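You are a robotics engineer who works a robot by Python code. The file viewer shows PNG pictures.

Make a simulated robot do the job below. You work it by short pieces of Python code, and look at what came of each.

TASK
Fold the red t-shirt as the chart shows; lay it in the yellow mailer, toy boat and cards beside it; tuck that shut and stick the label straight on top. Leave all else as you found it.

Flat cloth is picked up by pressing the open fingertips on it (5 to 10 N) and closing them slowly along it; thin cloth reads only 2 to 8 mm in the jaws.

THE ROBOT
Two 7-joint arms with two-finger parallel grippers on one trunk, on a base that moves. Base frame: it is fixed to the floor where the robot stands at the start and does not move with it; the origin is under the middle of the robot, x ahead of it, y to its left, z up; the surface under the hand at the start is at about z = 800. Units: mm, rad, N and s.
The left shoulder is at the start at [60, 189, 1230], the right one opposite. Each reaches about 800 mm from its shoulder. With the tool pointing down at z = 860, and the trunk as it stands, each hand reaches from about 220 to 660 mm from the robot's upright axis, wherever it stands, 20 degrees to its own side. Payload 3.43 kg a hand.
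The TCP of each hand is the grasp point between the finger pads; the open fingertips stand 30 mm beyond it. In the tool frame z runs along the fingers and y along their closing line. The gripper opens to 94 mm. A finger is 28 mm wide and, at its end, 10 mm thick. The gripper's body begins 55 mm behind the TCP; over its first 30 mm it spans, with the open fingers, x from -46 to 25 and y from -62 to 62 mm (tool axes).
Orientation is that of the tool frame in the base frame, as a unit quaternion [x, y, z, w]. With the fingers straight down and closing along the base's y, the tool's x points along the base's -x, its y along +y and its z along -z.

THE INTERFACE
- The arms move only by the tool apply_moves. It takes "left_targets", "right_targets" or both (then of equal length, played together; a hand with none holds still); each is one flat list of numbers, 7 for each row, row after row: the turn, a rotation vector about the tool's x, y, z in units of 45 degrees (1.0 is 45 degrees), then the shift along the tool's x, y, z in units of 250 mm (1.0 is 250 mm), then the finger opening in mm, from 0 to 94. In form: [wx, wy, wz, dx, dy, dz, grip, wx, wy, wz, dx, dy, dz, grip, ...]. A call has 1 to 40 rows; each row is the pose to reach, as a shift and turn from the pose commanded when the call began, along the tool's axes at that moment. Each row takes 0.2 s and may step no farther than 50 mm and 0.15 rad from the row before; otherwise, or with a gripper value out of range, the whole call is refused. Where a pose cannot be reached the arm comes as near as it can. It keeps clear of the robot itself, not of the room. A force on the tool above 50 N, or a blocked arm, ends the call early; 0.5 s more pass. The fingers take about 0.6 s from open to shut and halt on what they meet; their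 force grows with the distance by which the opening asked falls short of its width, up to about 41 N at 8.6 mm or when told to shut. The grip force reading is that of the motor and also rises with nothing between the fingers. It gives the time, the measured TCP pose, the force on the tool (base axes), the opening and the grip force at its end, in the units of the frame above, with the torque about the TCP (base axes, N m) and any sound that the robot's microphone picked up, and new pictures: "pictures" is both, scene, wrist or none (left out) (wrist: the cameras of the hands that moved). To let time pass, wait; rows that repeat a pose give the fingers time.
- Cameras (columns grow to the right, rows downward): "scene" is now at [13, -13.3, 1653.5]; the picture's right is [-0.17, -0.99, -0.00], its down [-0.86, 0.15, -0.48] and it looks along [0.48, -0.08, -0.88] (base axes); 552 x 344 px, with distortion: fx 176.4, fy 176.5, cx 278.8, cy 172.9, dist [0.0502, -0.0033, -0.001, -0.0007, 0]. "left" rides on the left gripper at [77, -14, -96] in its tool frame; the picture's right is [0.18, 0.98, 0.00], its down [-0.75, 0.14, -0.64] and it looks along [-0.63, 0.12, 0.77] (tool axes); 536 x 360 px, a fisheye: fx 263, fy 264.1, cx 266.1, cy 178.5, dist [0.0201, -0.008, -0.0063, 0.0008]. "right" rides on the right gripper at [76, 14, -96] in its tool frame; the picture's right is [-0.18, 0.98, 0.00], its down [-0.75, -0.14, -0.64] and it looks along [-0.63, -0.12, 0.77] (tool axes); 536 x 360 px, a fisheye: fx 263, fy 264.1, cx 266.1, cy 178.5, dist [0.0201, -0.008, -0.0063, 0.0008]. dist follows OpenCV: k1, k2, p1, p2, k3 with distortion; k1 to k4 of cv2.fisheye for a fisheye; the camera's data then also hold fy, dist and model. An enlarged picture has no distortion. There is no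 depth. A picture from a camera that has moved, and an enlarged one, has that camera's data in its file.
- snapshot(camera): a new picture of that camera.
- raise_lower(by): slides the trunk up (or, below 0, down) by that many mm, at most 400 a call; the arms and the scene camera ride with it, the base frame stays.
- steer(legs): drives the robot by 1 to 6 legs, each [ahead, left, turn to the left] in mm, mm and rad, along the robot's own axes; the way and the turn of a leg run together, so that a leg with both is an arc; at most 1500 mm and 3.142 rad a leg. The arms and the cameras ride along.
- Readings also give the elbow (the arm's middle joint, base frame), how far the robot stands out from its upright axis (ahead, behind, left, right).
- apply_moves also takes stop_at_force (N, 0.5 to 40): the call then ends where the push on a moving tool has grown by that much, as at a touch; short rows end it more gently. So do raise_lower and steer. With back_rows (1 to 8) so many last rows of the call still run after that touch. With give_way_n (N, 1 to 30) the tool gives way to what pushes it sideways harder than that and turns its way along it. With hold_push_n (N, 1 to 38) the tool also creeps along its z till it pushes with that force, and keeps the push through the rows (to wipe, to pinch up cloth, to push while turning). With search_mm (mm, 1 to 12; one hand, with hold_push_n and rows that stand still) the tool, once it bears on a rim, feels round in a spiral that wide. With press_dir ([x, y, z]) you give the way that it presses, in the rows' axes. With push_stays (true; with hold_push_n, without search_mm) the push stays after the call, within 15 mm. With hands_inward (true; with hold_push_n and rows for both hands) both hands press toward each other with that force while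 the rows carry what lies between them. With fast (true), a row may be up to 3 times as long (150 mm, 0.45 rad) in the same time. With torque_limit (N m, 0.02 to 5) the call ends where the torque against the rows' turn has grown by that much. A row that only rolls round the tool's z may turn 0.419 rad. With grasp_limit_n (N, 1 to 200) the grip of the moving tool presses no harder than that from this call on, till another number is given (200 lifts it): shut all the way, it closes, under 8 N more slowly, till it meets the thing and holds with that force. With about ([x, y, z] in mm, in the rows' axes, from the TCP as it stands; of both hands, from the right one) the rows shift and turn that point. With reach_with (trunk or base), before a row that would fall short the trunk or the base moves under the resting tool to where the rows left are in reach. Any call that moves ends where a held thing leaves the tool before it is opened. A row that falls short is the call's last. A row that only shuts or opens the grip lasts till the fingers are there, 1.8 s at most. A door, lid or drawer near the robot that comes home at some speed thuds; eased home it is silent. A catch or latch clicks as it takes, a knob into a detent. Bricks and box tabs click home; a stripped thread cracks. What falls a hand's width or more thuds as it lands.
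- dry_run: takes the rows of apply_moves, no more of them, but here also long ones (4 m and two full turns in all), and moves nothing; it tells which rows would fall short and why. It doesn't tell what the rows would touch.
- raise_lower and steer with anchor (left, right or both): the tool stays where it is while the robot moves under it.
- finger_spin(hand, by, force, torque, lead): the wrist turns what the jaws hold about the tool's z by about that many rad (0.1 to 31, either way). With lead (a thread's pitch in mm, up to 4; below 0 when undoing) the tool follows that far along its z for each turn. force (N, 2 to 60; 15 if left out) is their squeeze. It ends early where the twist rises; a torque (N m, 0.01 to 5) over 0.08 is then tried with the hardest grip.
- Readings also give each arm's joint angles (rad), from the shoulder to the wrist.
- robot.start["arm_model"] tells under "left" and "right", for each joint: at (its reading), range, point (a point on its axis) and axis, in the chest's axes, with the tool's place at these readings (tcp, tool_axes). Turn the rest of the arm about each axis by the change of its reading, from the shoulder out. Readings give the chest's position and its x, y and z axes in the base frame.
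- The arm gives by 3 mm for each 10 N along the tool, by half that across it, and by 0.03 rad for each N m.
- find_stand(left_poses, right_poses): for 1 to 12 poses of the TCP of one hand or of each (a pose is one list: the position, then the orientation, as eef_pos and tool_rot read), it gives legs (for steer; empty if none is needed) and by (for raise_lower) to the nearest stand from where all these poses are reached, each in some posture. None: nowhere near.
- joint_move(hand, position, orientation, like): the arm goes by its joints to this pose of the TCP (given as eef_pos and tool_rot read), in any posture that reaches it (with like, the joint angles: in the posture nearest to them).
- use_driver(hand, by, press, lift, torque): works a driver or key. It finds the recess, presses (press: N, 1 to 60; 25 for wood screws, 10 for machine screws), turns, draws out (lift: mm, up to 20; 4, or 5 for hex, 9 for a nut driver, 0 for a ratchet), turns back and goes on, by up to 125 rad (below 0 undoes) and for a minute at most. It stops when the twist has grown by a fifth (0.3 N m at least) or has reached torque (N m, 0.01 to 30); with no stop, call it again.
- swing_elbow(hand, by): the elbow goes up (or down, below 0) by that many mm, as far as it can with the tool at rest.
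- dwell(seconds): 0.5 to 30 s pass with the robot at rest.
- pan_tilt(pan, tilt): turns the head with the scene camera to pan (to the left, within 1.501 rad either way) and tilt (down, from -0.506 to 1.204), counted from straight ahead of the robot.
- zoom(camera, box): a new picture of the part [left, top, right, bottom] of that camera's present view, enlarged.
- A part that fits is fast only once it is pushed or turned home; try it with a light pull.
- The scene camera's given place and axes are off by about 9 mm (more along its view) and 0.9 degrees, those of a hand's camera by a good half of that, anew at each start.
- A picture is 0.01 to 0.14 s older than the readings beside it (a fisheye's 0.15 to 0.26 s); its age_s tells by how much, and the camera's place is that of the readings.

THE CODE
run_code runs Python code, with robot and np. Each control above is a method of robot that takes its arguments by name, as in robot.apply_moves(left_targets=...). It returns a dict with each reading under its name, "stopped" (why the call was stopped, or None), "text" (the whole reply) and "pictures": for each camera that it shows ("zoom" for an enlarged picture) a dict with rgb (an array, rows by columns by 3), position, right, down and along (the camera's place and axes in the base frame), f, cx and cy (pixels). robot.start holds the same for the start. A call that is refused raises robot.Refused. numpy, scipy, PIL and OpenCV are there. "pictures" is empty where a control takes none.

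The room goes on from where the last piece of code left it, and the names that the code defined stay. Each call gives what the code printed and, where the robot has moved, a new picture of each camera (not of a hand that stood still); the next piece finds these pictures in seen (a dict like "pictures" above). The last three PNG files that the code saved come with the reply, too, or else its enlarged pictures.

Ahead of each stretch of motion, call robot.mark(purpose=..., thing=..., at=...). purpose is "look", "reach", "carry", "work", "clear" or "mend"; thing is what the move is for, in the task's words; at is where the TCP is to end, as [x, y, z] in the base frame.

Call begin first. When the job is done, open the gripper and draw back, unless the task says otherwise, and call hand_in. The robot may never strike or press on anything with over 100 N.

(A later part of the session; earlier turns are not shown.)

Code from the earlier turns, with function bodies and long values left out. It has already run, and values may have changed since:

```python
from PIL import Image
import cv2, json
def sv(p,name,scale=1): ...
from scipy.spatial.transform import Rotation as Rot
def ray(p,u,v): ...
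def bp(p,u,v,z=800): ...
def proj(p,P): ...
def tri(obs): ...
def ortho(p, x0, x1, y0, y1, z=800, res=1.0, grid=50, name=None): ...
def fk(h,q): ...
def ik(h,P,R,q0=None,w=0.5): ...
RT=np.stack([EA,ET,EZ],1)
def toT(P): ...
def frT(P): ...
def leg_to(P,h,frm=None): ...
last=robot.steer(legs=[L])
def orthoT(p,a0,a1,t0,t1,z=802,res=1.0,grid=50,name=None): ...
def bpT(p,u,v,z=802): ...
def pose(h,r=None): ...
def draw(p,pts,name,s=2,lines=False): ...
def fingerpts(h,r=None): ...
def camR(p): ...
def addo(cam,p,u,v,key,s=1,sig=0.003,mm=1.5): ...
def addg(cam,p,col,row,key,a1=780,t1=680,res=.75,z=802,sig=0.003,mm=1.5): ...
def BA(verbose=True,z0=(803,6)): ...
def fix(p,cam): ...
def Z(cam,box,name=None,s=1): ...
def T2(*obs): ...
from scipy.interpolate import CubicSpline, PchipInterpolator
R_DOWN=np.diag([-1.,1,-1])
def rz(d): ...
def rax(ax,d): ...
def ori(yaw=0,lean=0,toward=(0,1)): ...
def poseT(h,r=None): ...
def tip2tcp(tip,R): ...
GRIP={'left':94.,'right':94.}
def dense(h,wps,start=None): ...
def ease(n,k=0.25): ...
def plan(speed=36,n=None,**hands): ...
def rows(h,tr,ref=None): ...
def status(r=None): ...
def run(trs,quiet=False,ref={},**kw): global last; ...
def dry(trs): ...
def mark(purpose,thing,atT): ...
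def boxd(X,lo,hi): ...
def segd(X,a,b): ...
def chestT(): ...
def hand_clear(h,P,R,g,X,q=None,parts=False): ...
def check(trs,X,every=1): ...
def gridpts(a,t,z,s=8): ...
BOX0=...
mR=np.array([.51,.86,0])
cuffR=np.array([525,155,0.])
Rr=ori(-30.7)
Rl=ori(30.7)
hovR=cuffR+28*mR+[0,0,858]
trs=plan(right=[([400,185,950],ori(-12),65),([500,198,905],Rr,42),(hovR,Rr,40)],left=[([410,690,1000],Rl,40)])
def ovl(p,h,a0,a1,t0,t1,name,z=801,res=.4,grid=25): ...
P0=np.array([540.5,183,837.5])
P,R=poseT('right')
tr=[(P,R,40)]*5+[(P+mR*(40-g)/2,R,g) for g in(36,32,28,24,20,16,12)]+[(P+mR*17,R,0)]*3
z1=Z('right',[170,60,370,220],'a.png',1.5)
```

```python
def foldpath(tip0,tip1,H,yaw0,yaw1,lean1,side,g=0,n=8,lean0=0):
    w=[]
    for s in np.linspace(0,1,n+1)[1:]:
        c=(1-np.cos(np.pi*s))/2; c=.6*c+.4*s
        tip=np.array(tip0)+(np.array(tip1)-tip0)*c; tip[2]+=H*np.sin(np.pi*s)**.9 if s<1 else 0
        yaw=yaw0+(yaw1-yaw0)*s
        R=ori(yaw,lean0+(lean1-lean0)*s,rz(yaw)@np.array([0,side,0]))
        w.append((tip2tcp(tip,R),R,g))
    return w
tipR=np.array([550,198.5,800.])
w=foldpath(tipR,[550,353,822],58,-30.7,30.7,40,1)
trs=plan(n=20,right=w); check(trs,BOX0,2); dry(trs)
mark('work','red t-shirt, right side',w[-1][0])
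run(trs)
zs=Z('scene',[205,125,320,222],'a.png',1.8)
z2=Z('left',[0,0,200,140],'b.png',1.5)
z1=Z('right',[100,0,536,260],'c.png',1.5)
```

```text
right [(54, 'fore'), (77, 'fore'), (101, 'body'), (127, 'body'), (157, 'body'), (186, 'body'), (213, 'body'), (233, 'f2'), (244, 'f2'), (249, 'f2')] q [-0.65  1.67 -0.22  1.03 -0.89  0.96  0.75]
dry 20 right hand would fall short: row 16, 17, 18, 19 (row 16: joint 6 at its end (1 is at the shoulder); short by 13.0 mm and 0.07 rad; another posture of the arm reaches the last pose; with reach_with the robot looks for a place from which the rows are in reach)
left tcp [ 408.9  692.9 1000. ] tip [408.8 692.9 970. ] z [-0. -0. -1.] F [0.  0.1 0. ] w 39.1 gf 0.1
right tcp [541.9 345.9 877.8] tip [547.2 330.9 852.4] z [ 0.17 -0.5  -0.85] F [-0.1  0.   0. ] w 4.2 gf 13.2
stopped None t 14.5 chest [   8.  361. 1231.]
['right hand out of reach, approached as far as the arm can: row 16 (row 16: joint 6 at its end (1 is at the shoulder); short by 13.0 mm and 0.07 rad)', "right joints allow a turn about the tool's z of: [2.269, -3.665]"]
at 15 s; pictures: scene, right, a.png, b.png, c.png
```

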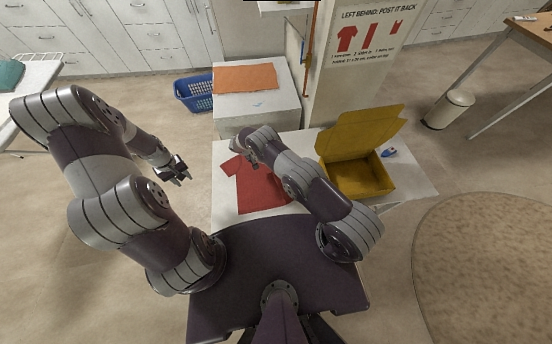

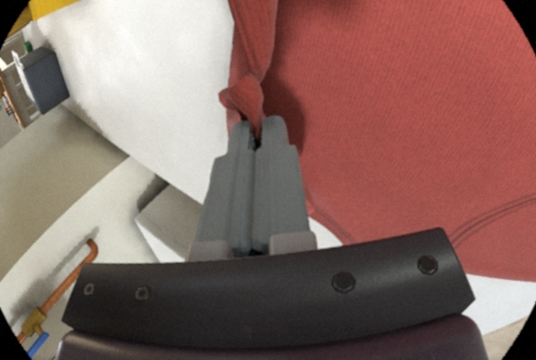

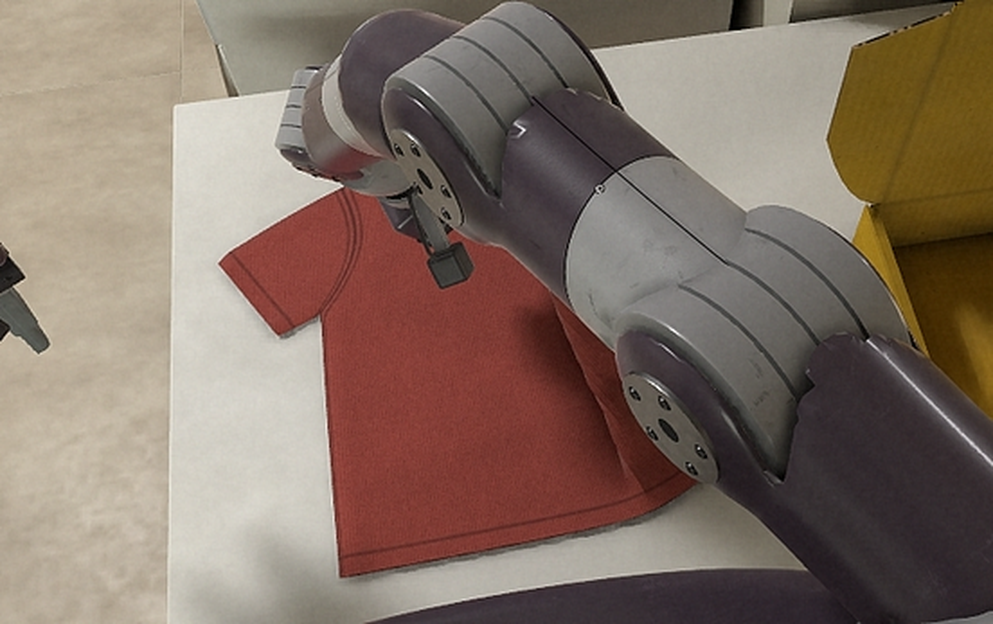

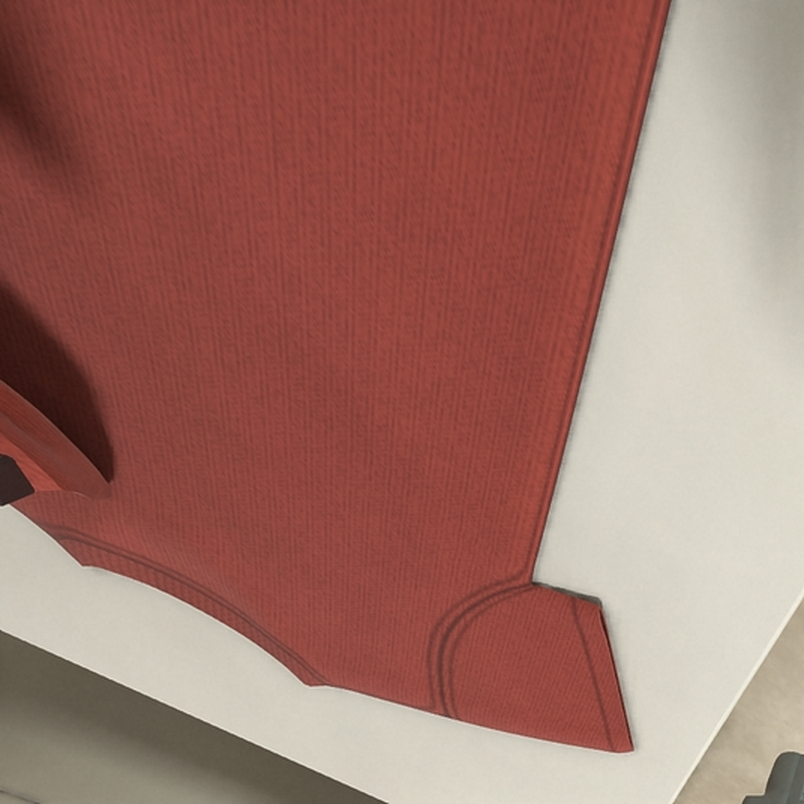

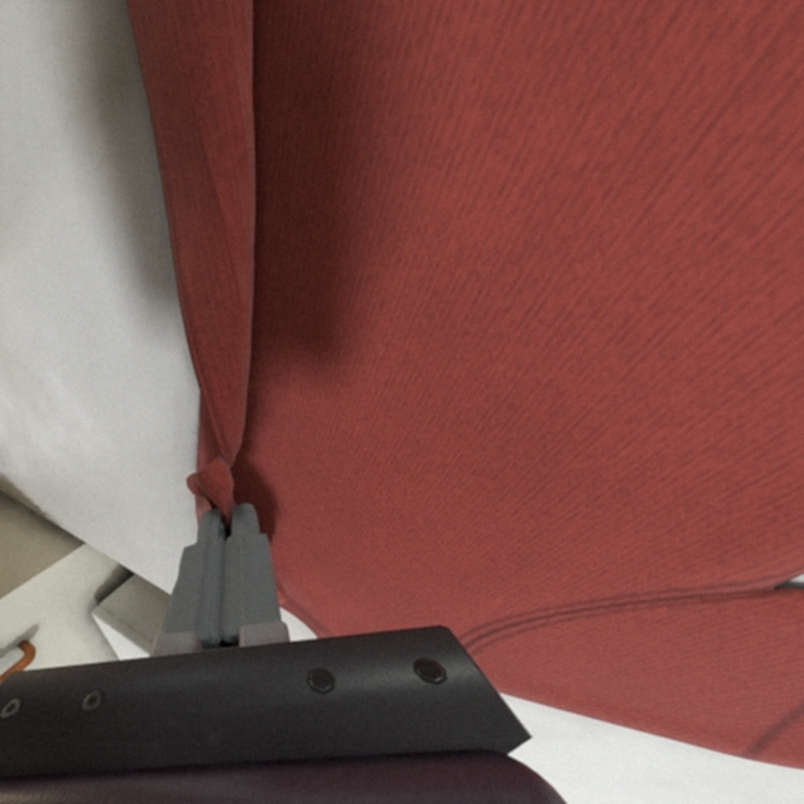

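```python
z1=Z('right',[150,0,350,30],'a.png',1.5)
z2=Z('left',[0,0,60,60],'b.png',1.5)
z3=Z('right',[0,0,536,100],'c.png',1.5)
print(last['right_joint angles'])
```

```text
[-0.567, 1.47, -0.061, 1.038, -0.686, 0.956, 0.71]
at 15 s; pictures: a.png, b.png, c.png
```

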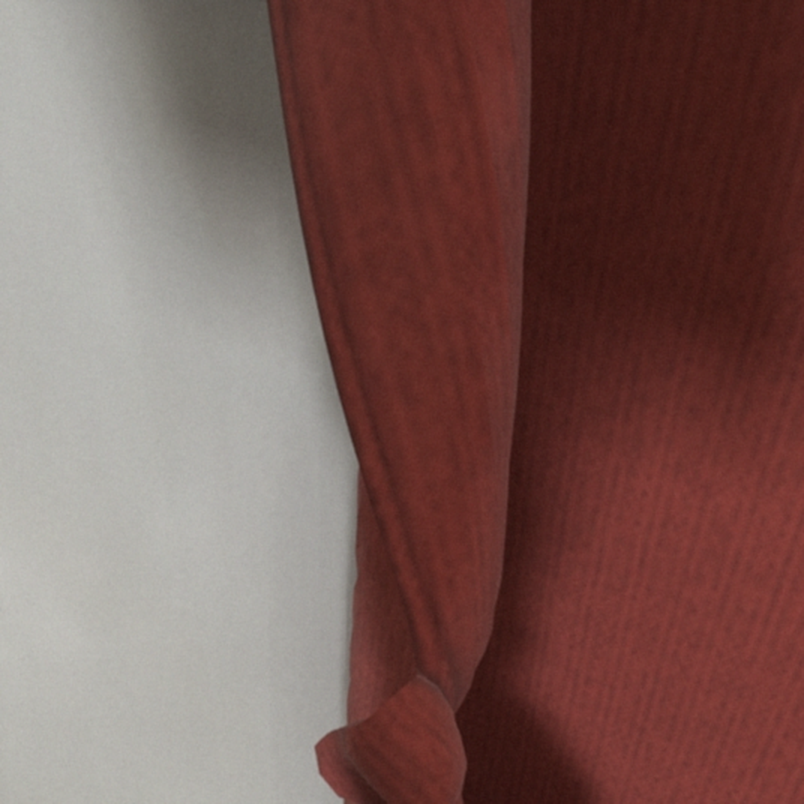

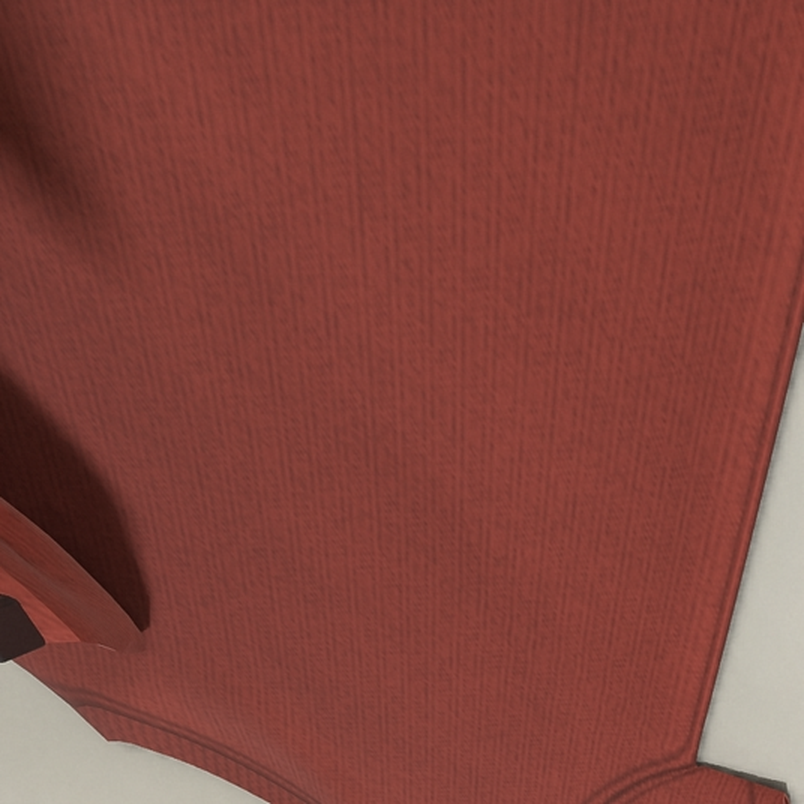

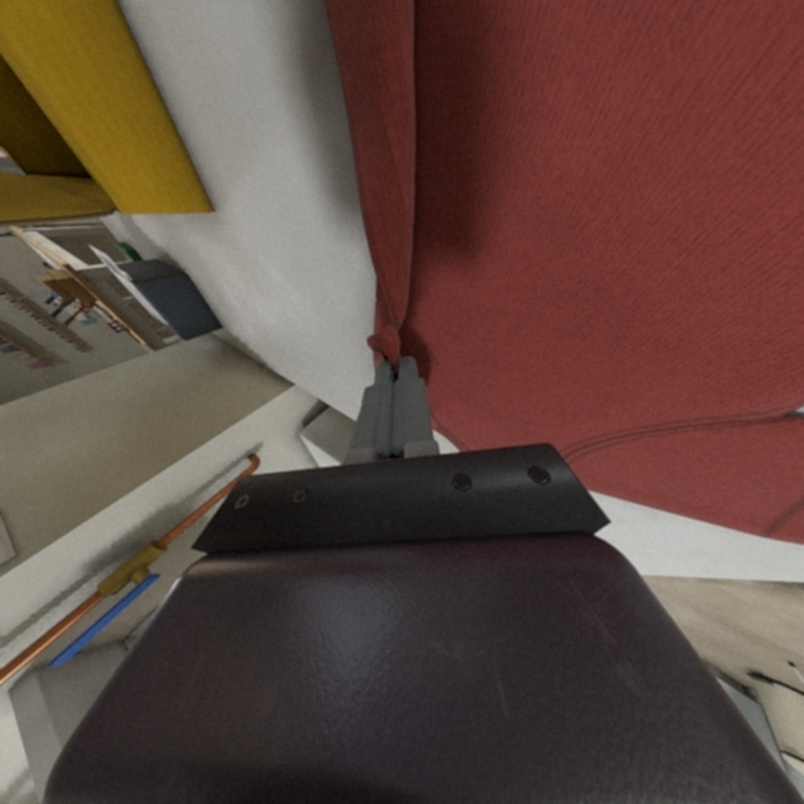

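```python
def ok(trs):
    r=robot.dry_run(**{h+'_targets':rows(h,tr) for h,tr in trs.items()})
    if 'every row is in reach' not in r['text']: raise RuntimeError(r['text'])
    return trs
def W(tip,yaw=0,lean=0,toward=None,g=0,side=1):
    R=ori(yaw,lean,rz(yaw)@np.array([0,side,0]) if toward is None else toward); return (tip2tcp(tip,R),R,g)
trs=ok(plan(n=6,right=[W([549,346,836],24,27),W([549,353,816],27,25)]))
mark('work','red t-shirt, right side',trs['right'][-1][0])
run(trs)
z1=Z('right',[100,0,400,200],'a.png',1.5)
z2=Z('left',[0,0,120,140],'b.png',1.5)
zs=Z('scene',[205,125,320,222],'c.png',1.8)
```

```text
left tcp [ 408.8  693.  1000. ] tip [408.8 692.8 970. ] z [ 0. -0. -1.] F [0.  0.1 0. ] w 39.1 gf 0.1
right tcp [543.1 364.2 842.4] tip [548.9 353.  815.2] z [ 0.19 -0.37 -0.91] F [-0.  -0.2 -0.1] w 4.2 gf 13.8
stopped None t 16.2 chest [   8.  361. 1231.]
["right joints allow a turn about the tool's z of: [2.443, -3.491]"]
at 16 s; pictures: scene, right, a.png, b.png, c.png
```

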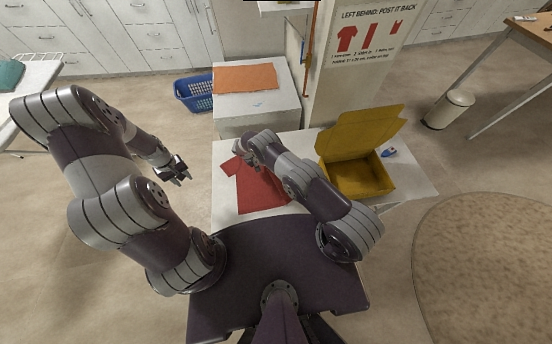

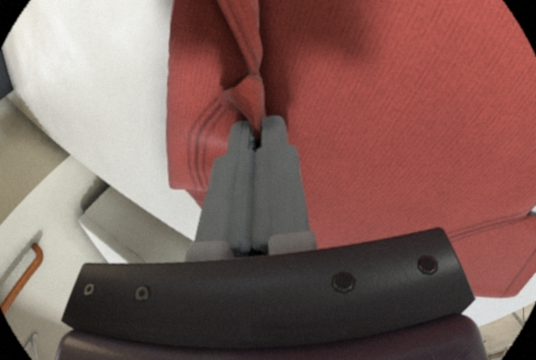

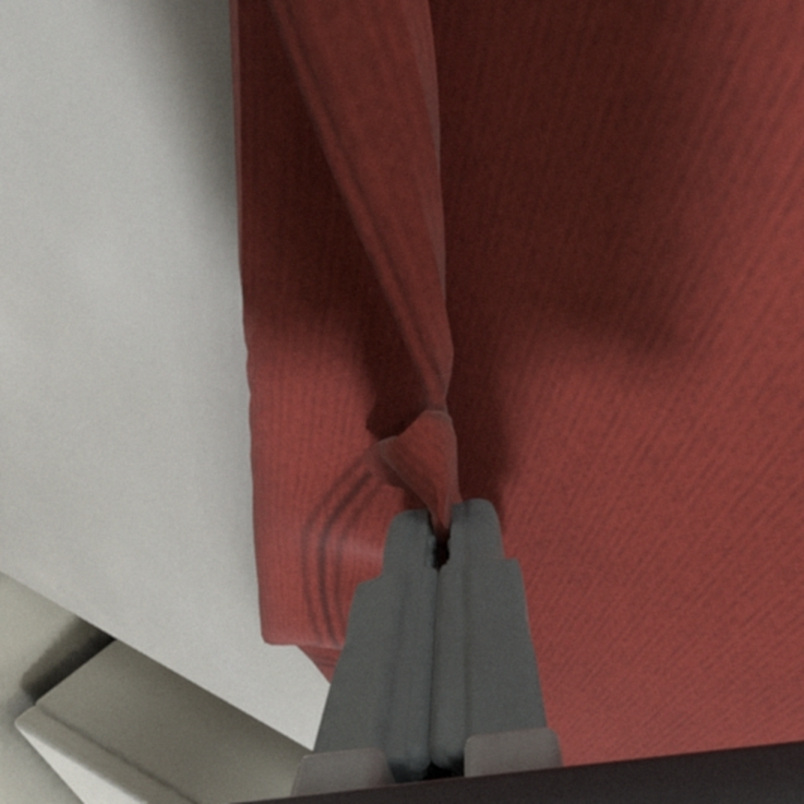

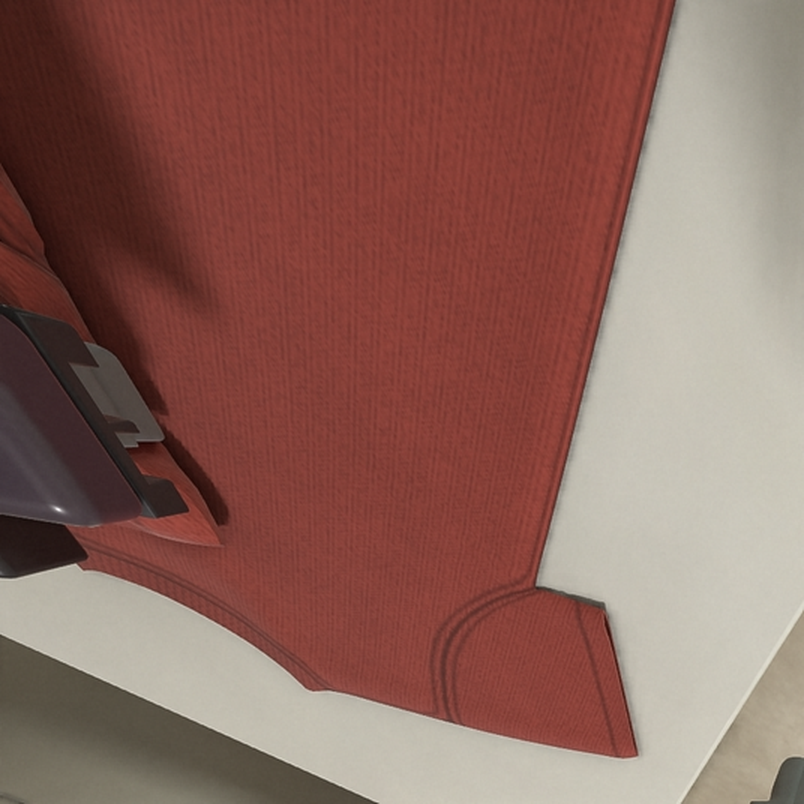

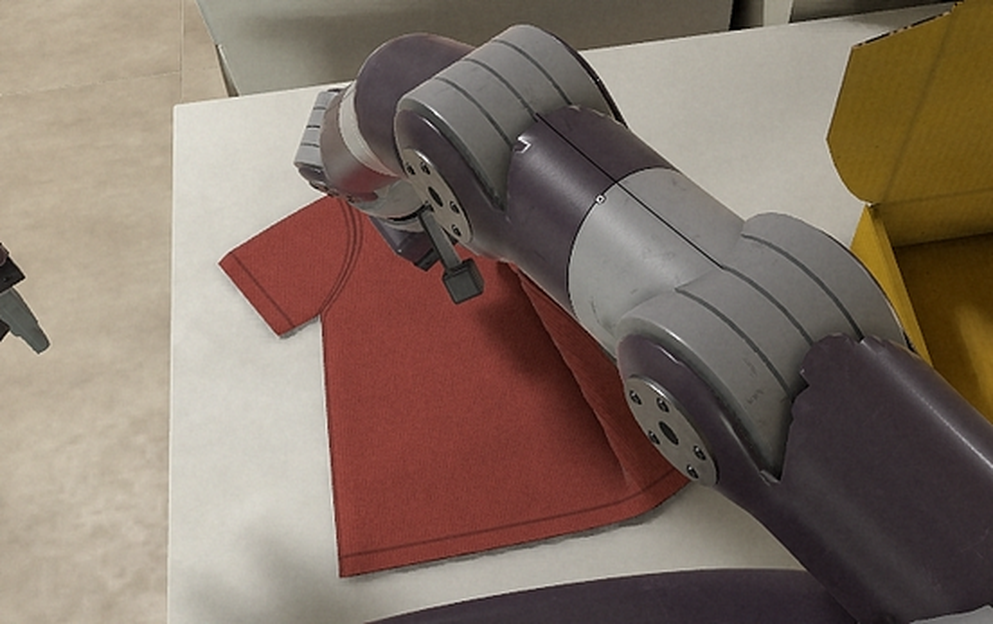

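```python
print([bpT(z1,u/1.5,v/1.5,803).round(0) for u,v in[(262,640),(252,450),(240,250),(231,10)]])
ovl(z1,'right',380,700,200,520,'a.png',z=803)
orthoT(zs,200,720,150,650,res=.7,name='b.png')
```

```text
[array([661., 279., 803.]), array([560., 280., 803.]), array([507., 280., 803.]), array([470., 282., 803.])]
at 16 s; pictures: a.png, b.png
```

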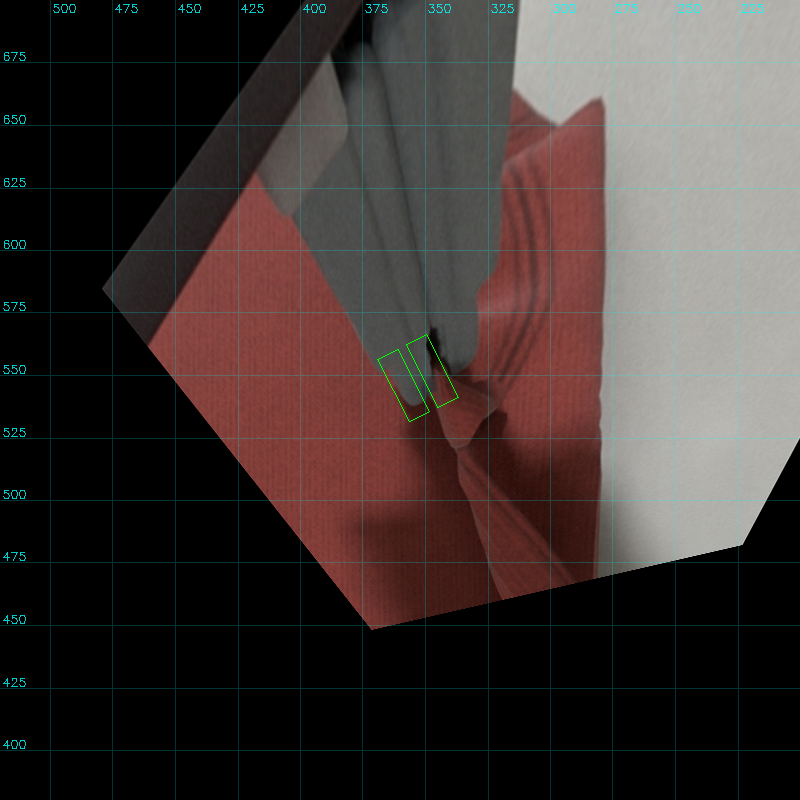

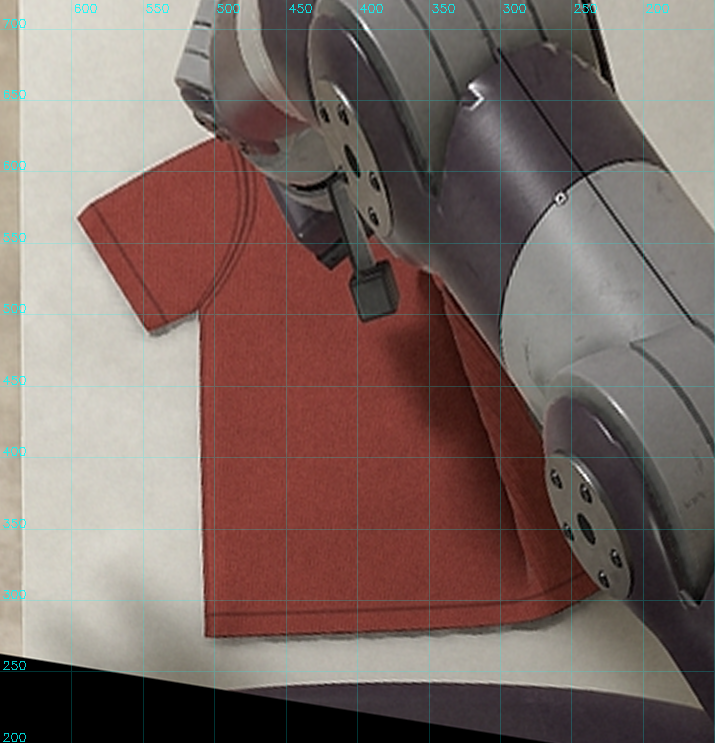

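```python
trs=ok(plan(n=9,right=[W([541,368,819],28,20,g=36),W([520,408,818],28,10,g=36)]))
mark('clear','red t-shirt, right sleeve',trs['right'][-1][0])
run(trs,quiet=True)
trs=ok(plan(right=[W([495,412,865],26,6,g=36),W([400,310,905],20,0,g=36),W([335,245,875],15,0,g=36)]))
mark('reach','red t-shirt, right hem corner',trs['right'][-1][0])
run(trs)
zs=Z('scene',[205,125,320,222]); orthoT(zs,200,720,150,650,res=.7,name='a.png')
z1=Z('right',[120,20,420,240],'b.png',1.5)
ovl(z1,'right',240,560,150,450,'c.png',z=802)
```

```text
left tcp [ 408.9  692.6 1000.1] tip [408.9 692.6 970.1] z [ 0. -0. -1.] F [-0.1 -0.3  0.1] w 39.1 gf 0.1
right tcp [335.6 244.1 904.5] tip [335.6 244.  874.5] z [ 0. -0. -1.] F [-0.2  0.  -0.1] w 36.1 gf 0.1
stopped None t 21.7 chest [   7.  360. 1233.]
["right joints allow a turn about the tool's z of: [2.967, -2.967]"]
at 22 s; pictures: scene, right, a.png, b.png, c.png
```

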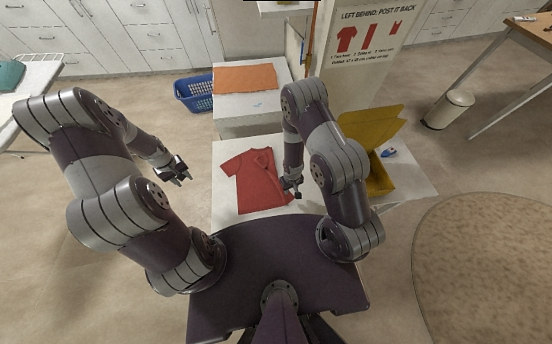

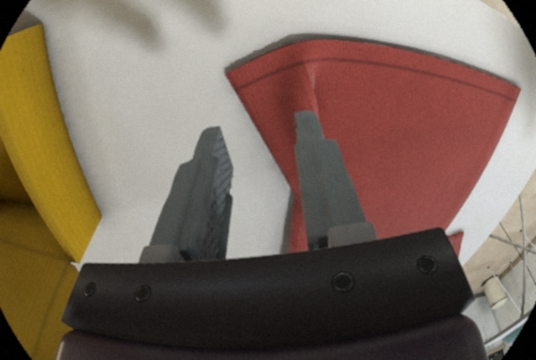

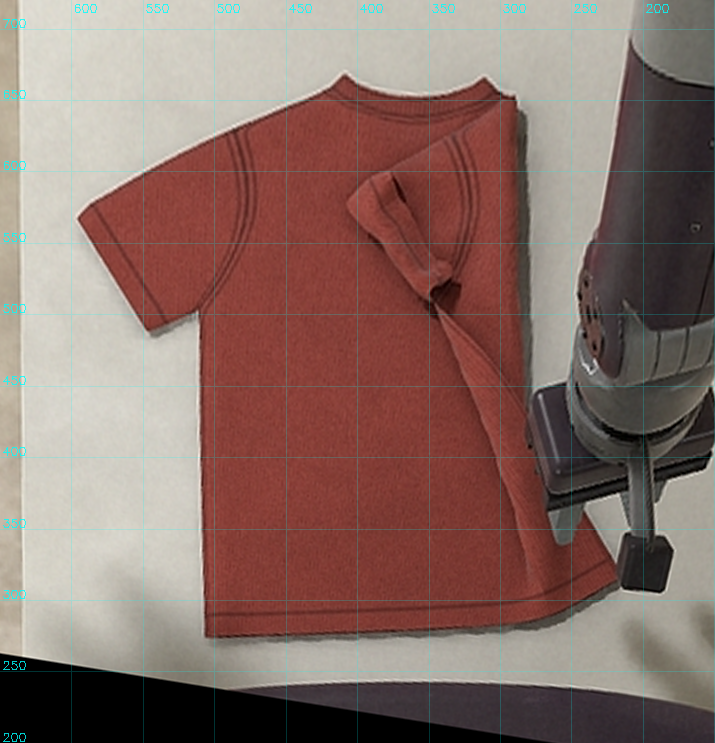

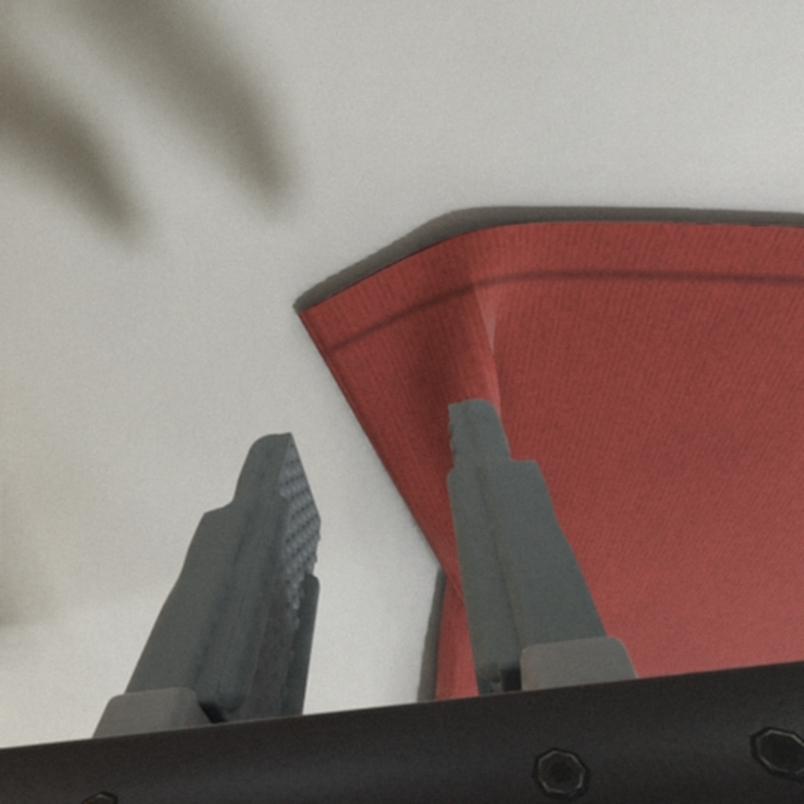

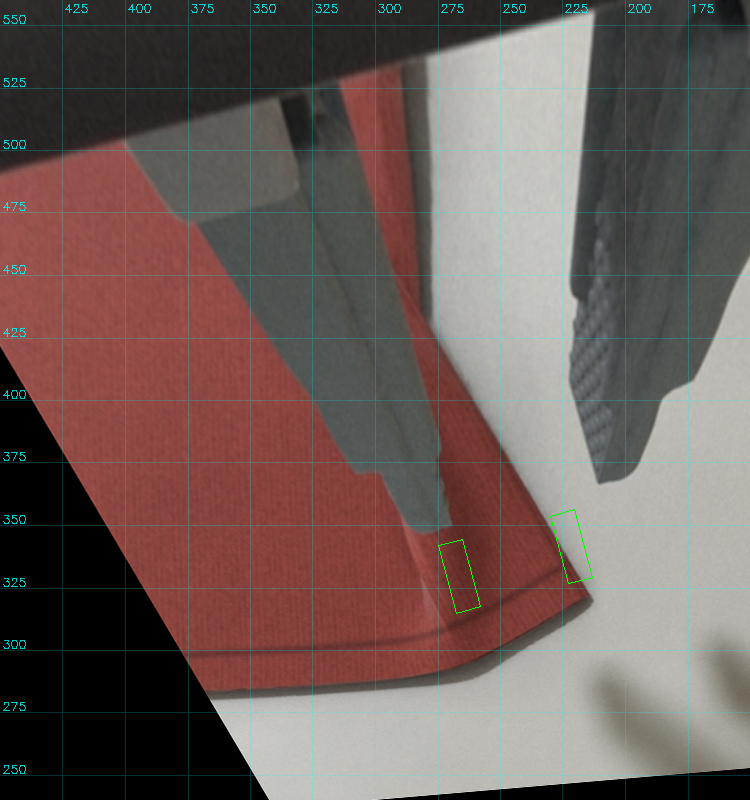

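```python
za=Z('scene',[250,145,290,180],'a.png',1.8)
zb2=Z('left',[0,0,130,140],'b.png',1.5)
zc=Z('right',[200,30,330,140],'c.png',1.5)
```

```text
at 22 s; pictures: a.png, b.png, c.png
```

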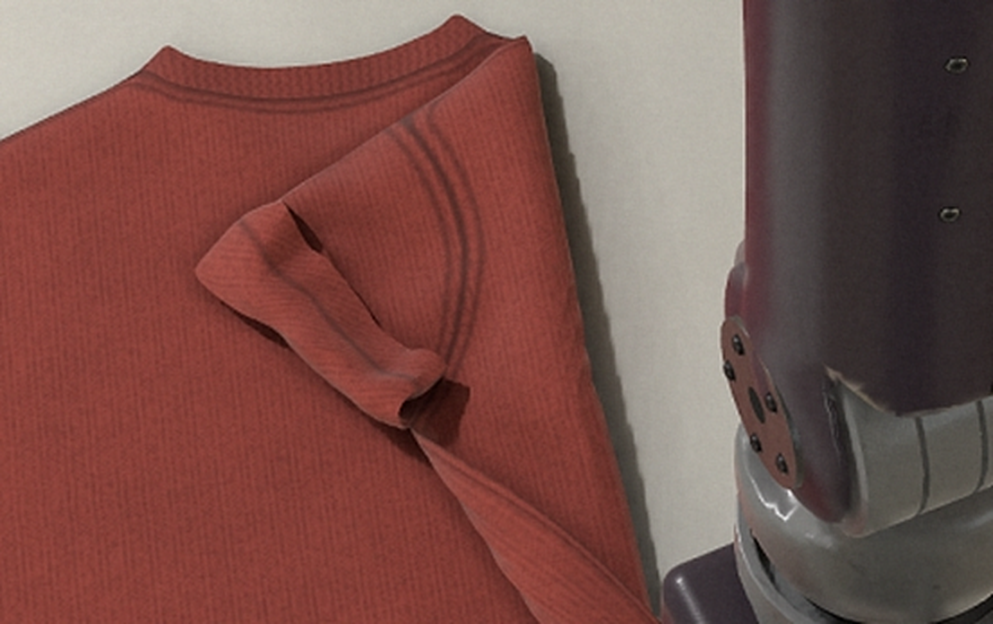

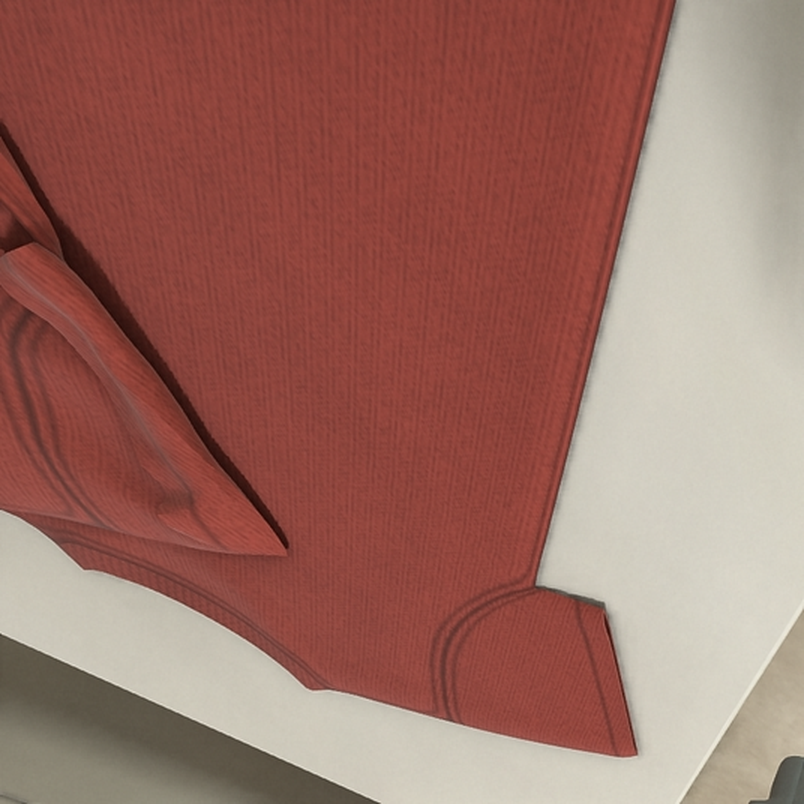

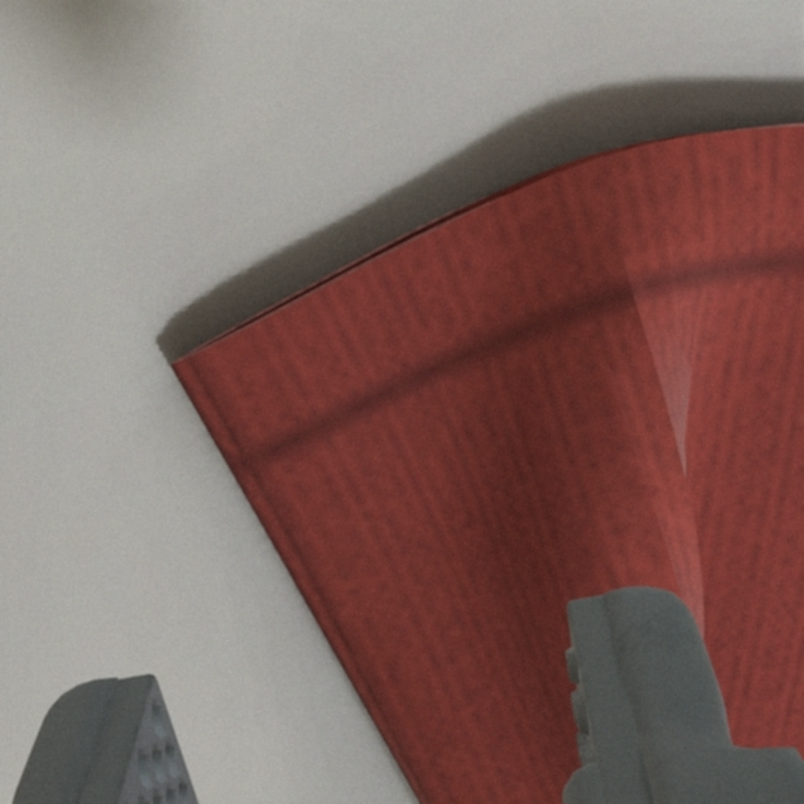

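```python
c0=bpT(zc,175/1.5,364/1.5,801); c1=bpT(zc,418/1.5,800/1.5,803); print(c0,c1)
e=c1-c0; e[2]=0; e/=np.linalg.norm(e); m=np.array([-e[1],e[0],0]); yaw=np.degrees(np.arctan2(e[1],e[0])); print(yaw)
def pinch(h,tip,R,w,shift,F=7,z=806,via=[],thing='red t-shirt',n=None):
    tip=np.array([tip[0],tip[1],z]); P=tip2tcp(tip,R)
    mark('reach',thing,P-[0,0,6])
    run(ok(plan(n=n,**{h:via+[(P,R,w)]})),quiet=True)
    P,R=poseT(h); gs=list(np.arange(w-4,11,-4))
    tr=[(P,R,w)]*4+[(P+np.array(shift)*(w-g)/2,R,g) for g in gs]+[(P+np.array(shift)*(w-5)/2,R,0)]*3
    run({h:tr},hold_push_n=F)
Rh=ori(yaw,3,-m); tip=c0+e*20+m*11
pinch('right',tip,Rh,28,m,via=[(tip2tcp([tip[0],tip[1],830],Rh),Rh,28)],thing='red t-shirt, right hem corner')
z1=Z('right',[190,60,330,180],'a.png',1.5)
z3=Z('scene',[265,180,310,215],'b.png',1.5)
```

```text
[322.755443   214.91995174 801.        ] [384.3032054  251.54605898 803.        ]
30.756212684799877
left tcp [ 408.8  692.6 1000. ] tip [408.8 692.6 970. ] z [ 0. -0. -1.] F [-0.2 -0.3  0.1] w 39.1 gf 0.1
right tcp [329.9 243.3 829.4] tip [329.1 244.8 799.4] z [-0.03  0.05 -1.  ] F [ 0.5 -1.5  7.3] w 3.0 gf 8.1
stopped None t 25.5 chest [   7.  360. 1233.]
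["right joints allow a turn about the tool's z of: [2.967, -5.411]"]
at 26 s; pictures: scene, right, a.png, b.png
```

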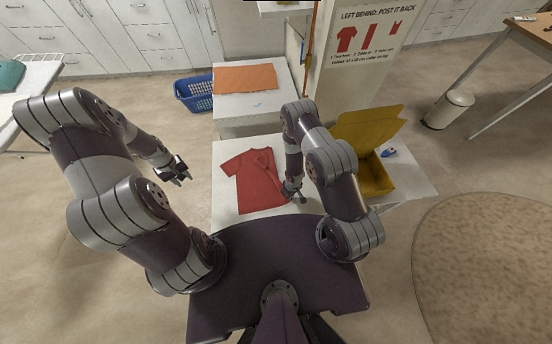

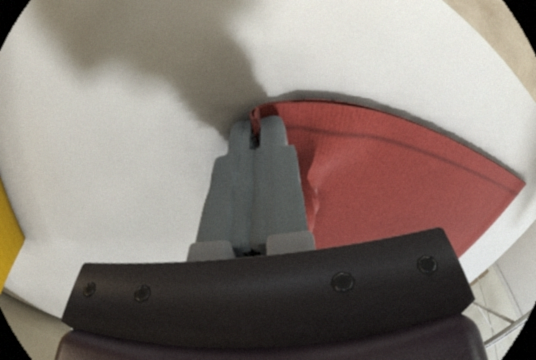

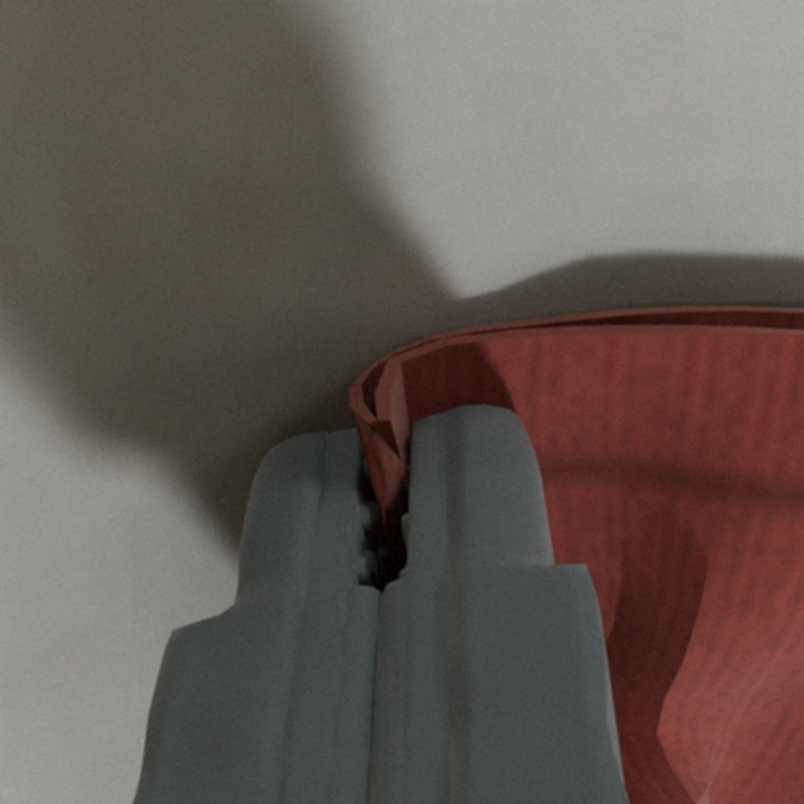

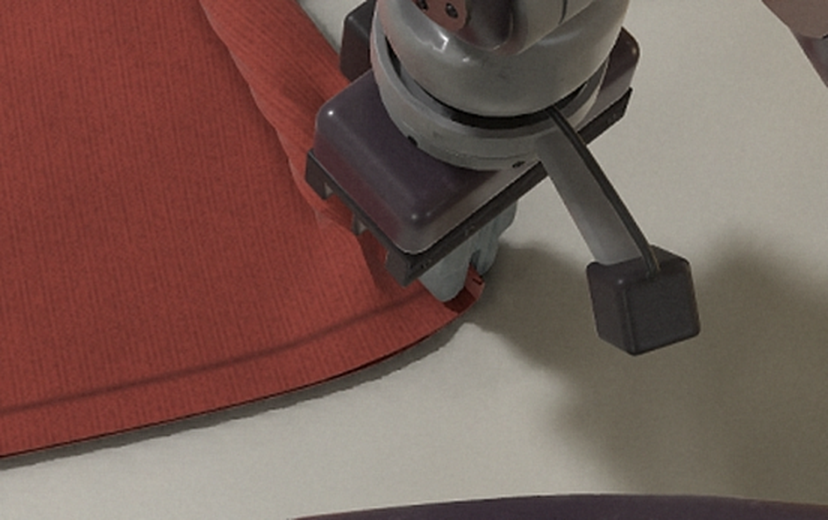

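```python
w=[W([324,250,815],26,2),W([314,268,832],17,14),W([305,296,834],8,28),W([301,318,824],2,39),W([300,327,815],0,43)]
trs=ok(plan(n=14,right=w))
mark('work','red t-shirt, right side',w[-1][0])
run(trs)
z1=Z('right',[100,20,400,240],'a.png',1.5)
zs=Z('scene',[205,125,320,222],'b.png',1.8)
ovl(z1,'right',240,680,200,480,'c.png',z=803,res=.55)
```

```text
left tcp [ 408.8  693.  1000.1] tip [408.8 692.9 970.1] z [ 0. -0. -1.] F [-0.  -0.2  0.1] w 39.1 gf 0.0
right tcp [298.4 348.3 834.6] tip [298.6 327.7 812.8] z [ 0.01 -0.69 -0.73] F [ 0.2 -0.1  0.3] w 3.0 gf 7.5
stopped None t 28.7 chest [   7.  361. 1233.]
["right joints allow a turn about the tool's z of: [4.538, -1.222]"]
at 29 s; pictures: scene, right, a.png, b.png, c.png
```

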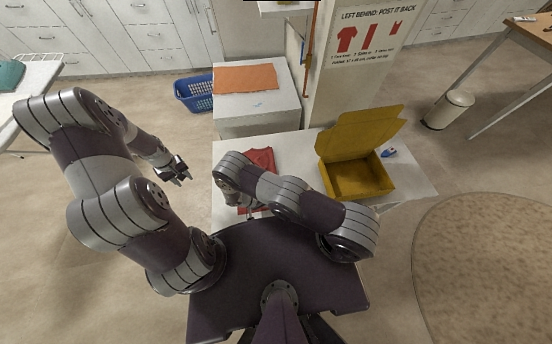

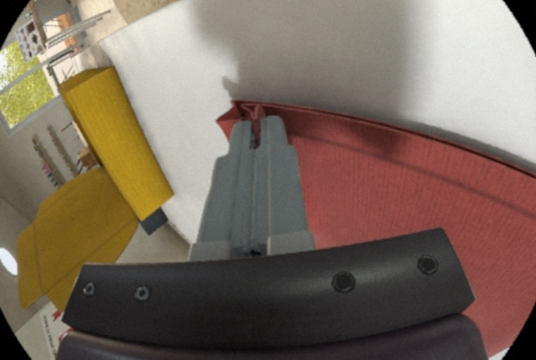

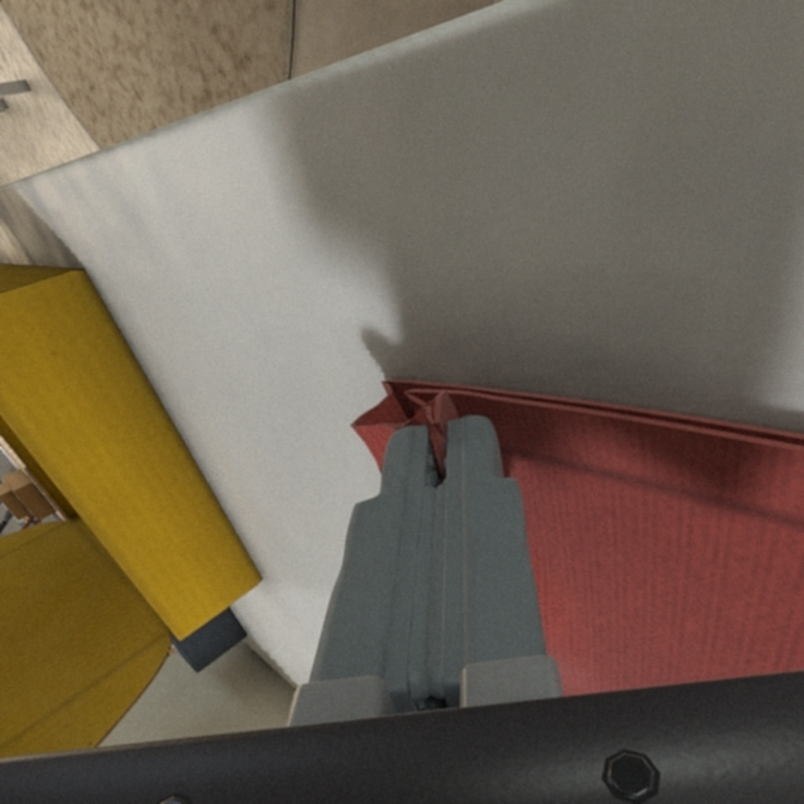

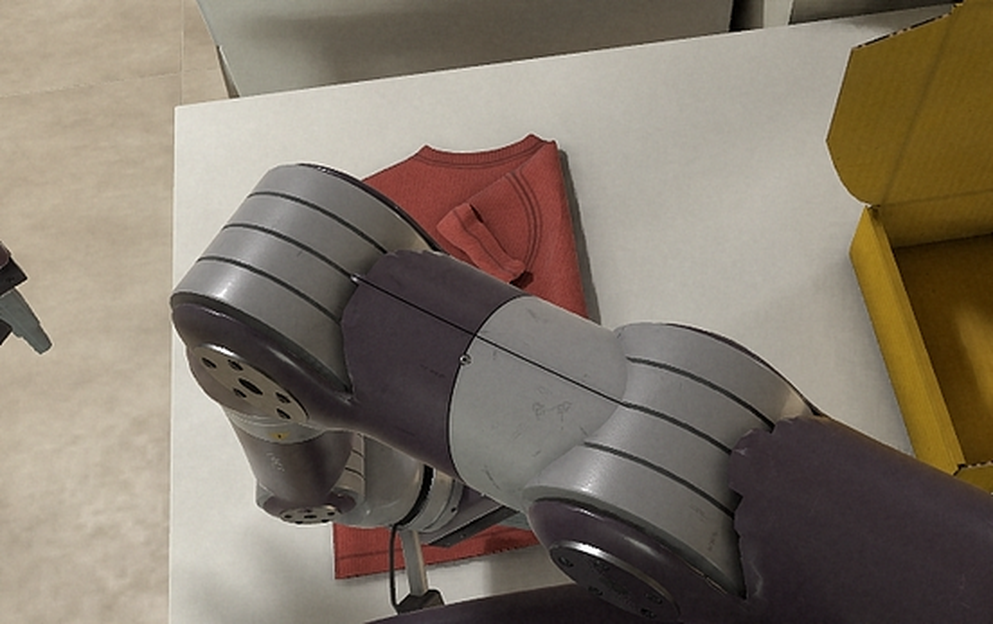

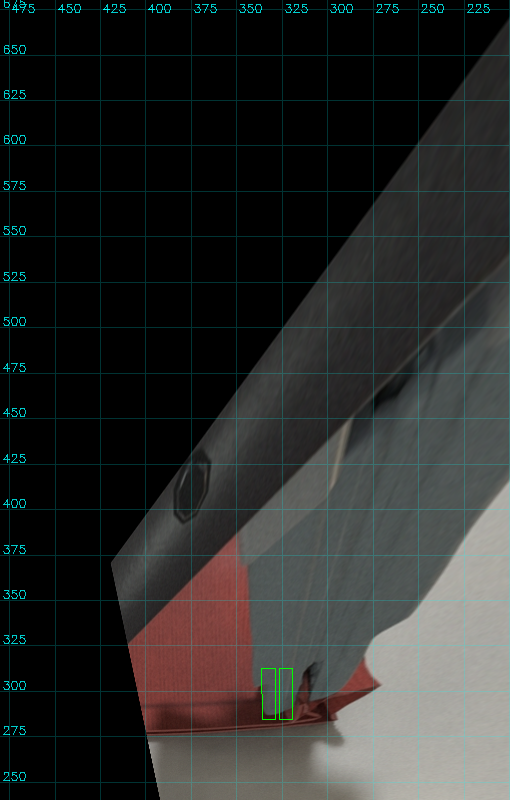

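```python
trs=ok(plan(n=6,right=[W([300,331,820],0,43,g=16),W([300,362,828],0,40,g=16)]))
mark('clear','red t-shirt, right hem corner',trs['right'][-1][0])
run(trs,quiet=True)
trs=ok(plan(right=[W([305,365,865],0,32,g=20),W([350,270,920],0,10,g=28),W([380,175,930],0,0,g=28)]))
mark('clear','red t-shirt, right side',trs['right'][-1][0])
run(trs)
zs=Z('scene',[205,125,320,222]); orthoT(zs,200,720,150,650,res=.7,name='a.png',z=804)
z1=Z('right',[280,0,536,240],'b.png',1.5)
z3=Z('scene',[245,165,300,215],'c.png',1.8)
```

```text
Traceback (most recent call last):
  File "code26", line 5, in <module>
    trs=ok(plan(right=[W([305,365,865],0,32,g=20),W([350,270,920],0,10,g=28),W([380,175,930],0,0,g=28)]))
  File "code20", line 4, in ok
    if 'every row is in reach' not in r['text']: raise RuntimeError(r['text'])
                                                 ^^^^^^^^^^^^^^^^^^^^^^^^^^^^^
RuntimeError: right hand would fall short: row 9, 10 (row 9: joint 5 at its end (1 is at the shoulder); short by 7.0 mm and 0.017 rad; another posture of the arm reaches the last pose; with reach_with the robot looks for a place from which the rows are in reach)
at 30 s; pictures: scene, right
```

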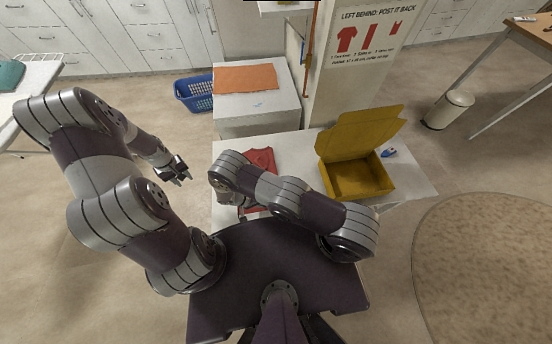

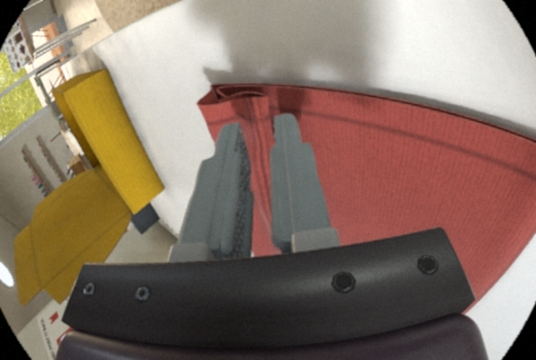

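```python
print(last['right_joint angles'],last['right_elbow']); status()
z1=Z('right',[170,60,330,200],'a.png',1.5)
ovl(Z('right',[120,20,400,240]),'right',240,500,220,480,'b.png',z=804,res=.4)
def tryplan(**k):
    trs=plan(**k); r=robot.dry_run(**{h+'_targets':rows(h,tr) for h,tr in trs.items()}); print(len(list(trs.values())[0]),r['text']); return trs
print(robot.dry_run(right_targets=[0,0,0,0,0,0,16]).keys())
tryplan(right=[W([305,365,865],0,32,g=20),W([350,270,920],0,10,g=28),W([380,175,930],0,0,g=28)])
tryplan(right=[W([315,365,865],0,32,(-.4,1),g=20),W([390,270,920],0,15,(-1,1),g=28),W([420,175,930],0,0,g=28)])
tryplan(right=[W([315,365,865],0,32,(-.4,1),g=20),W([390,270,920],0,20,(-1,0.4),g=28),W([420,185,930],0,10,(-1,0),g=28)])
```

```text
[-0.976, 1.48, -0.23, 1.665, 2.653, -0.892, -1.73] [136.9, 478.8, 1265.0]
left tcp [ 408.9  692.9 1000. ] tip [408.8 692.9 970. ] z [-0. -0. -1.] F [-0.2 -0.3  0.1] w 39.1 gf 0.1
right tcp [300.  381.6 851.7] tip [300.1 362.3 828.7] z [ 0.   -0.64 -0.77] F [-0.2 -0.1  0.1] w 16.0 gf 0.2
stopped None t 30.5 chest [   7.  361. 1233.]
["right joints allow a turn about the tool's z of: [4.712, -1.222]"]
dict_keys(['stopped', 'text', 'every row is in reach', 'pictures'])
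10 right hand would fall short: row 9, 10 (row 9: joint 5 at its end (1 is at the shoulder); short by 7.0 mm and 0.017 rad; another posture of the arm reaches the last pose; with reach_with the robot looks for a place from which the rows are in reach)
12 right hand would fall short: row 11, 12 (row 11: joint 5 at its end (1 is at the shoulder); short by 10.0 mm and 0.035 rad; another posture of the arm reaches the last pose; with reach_with the robot looks for a place from which the rows are in reach)
12 every row is in reach
at 30 s; pictures: scene, a.png, b.png
```

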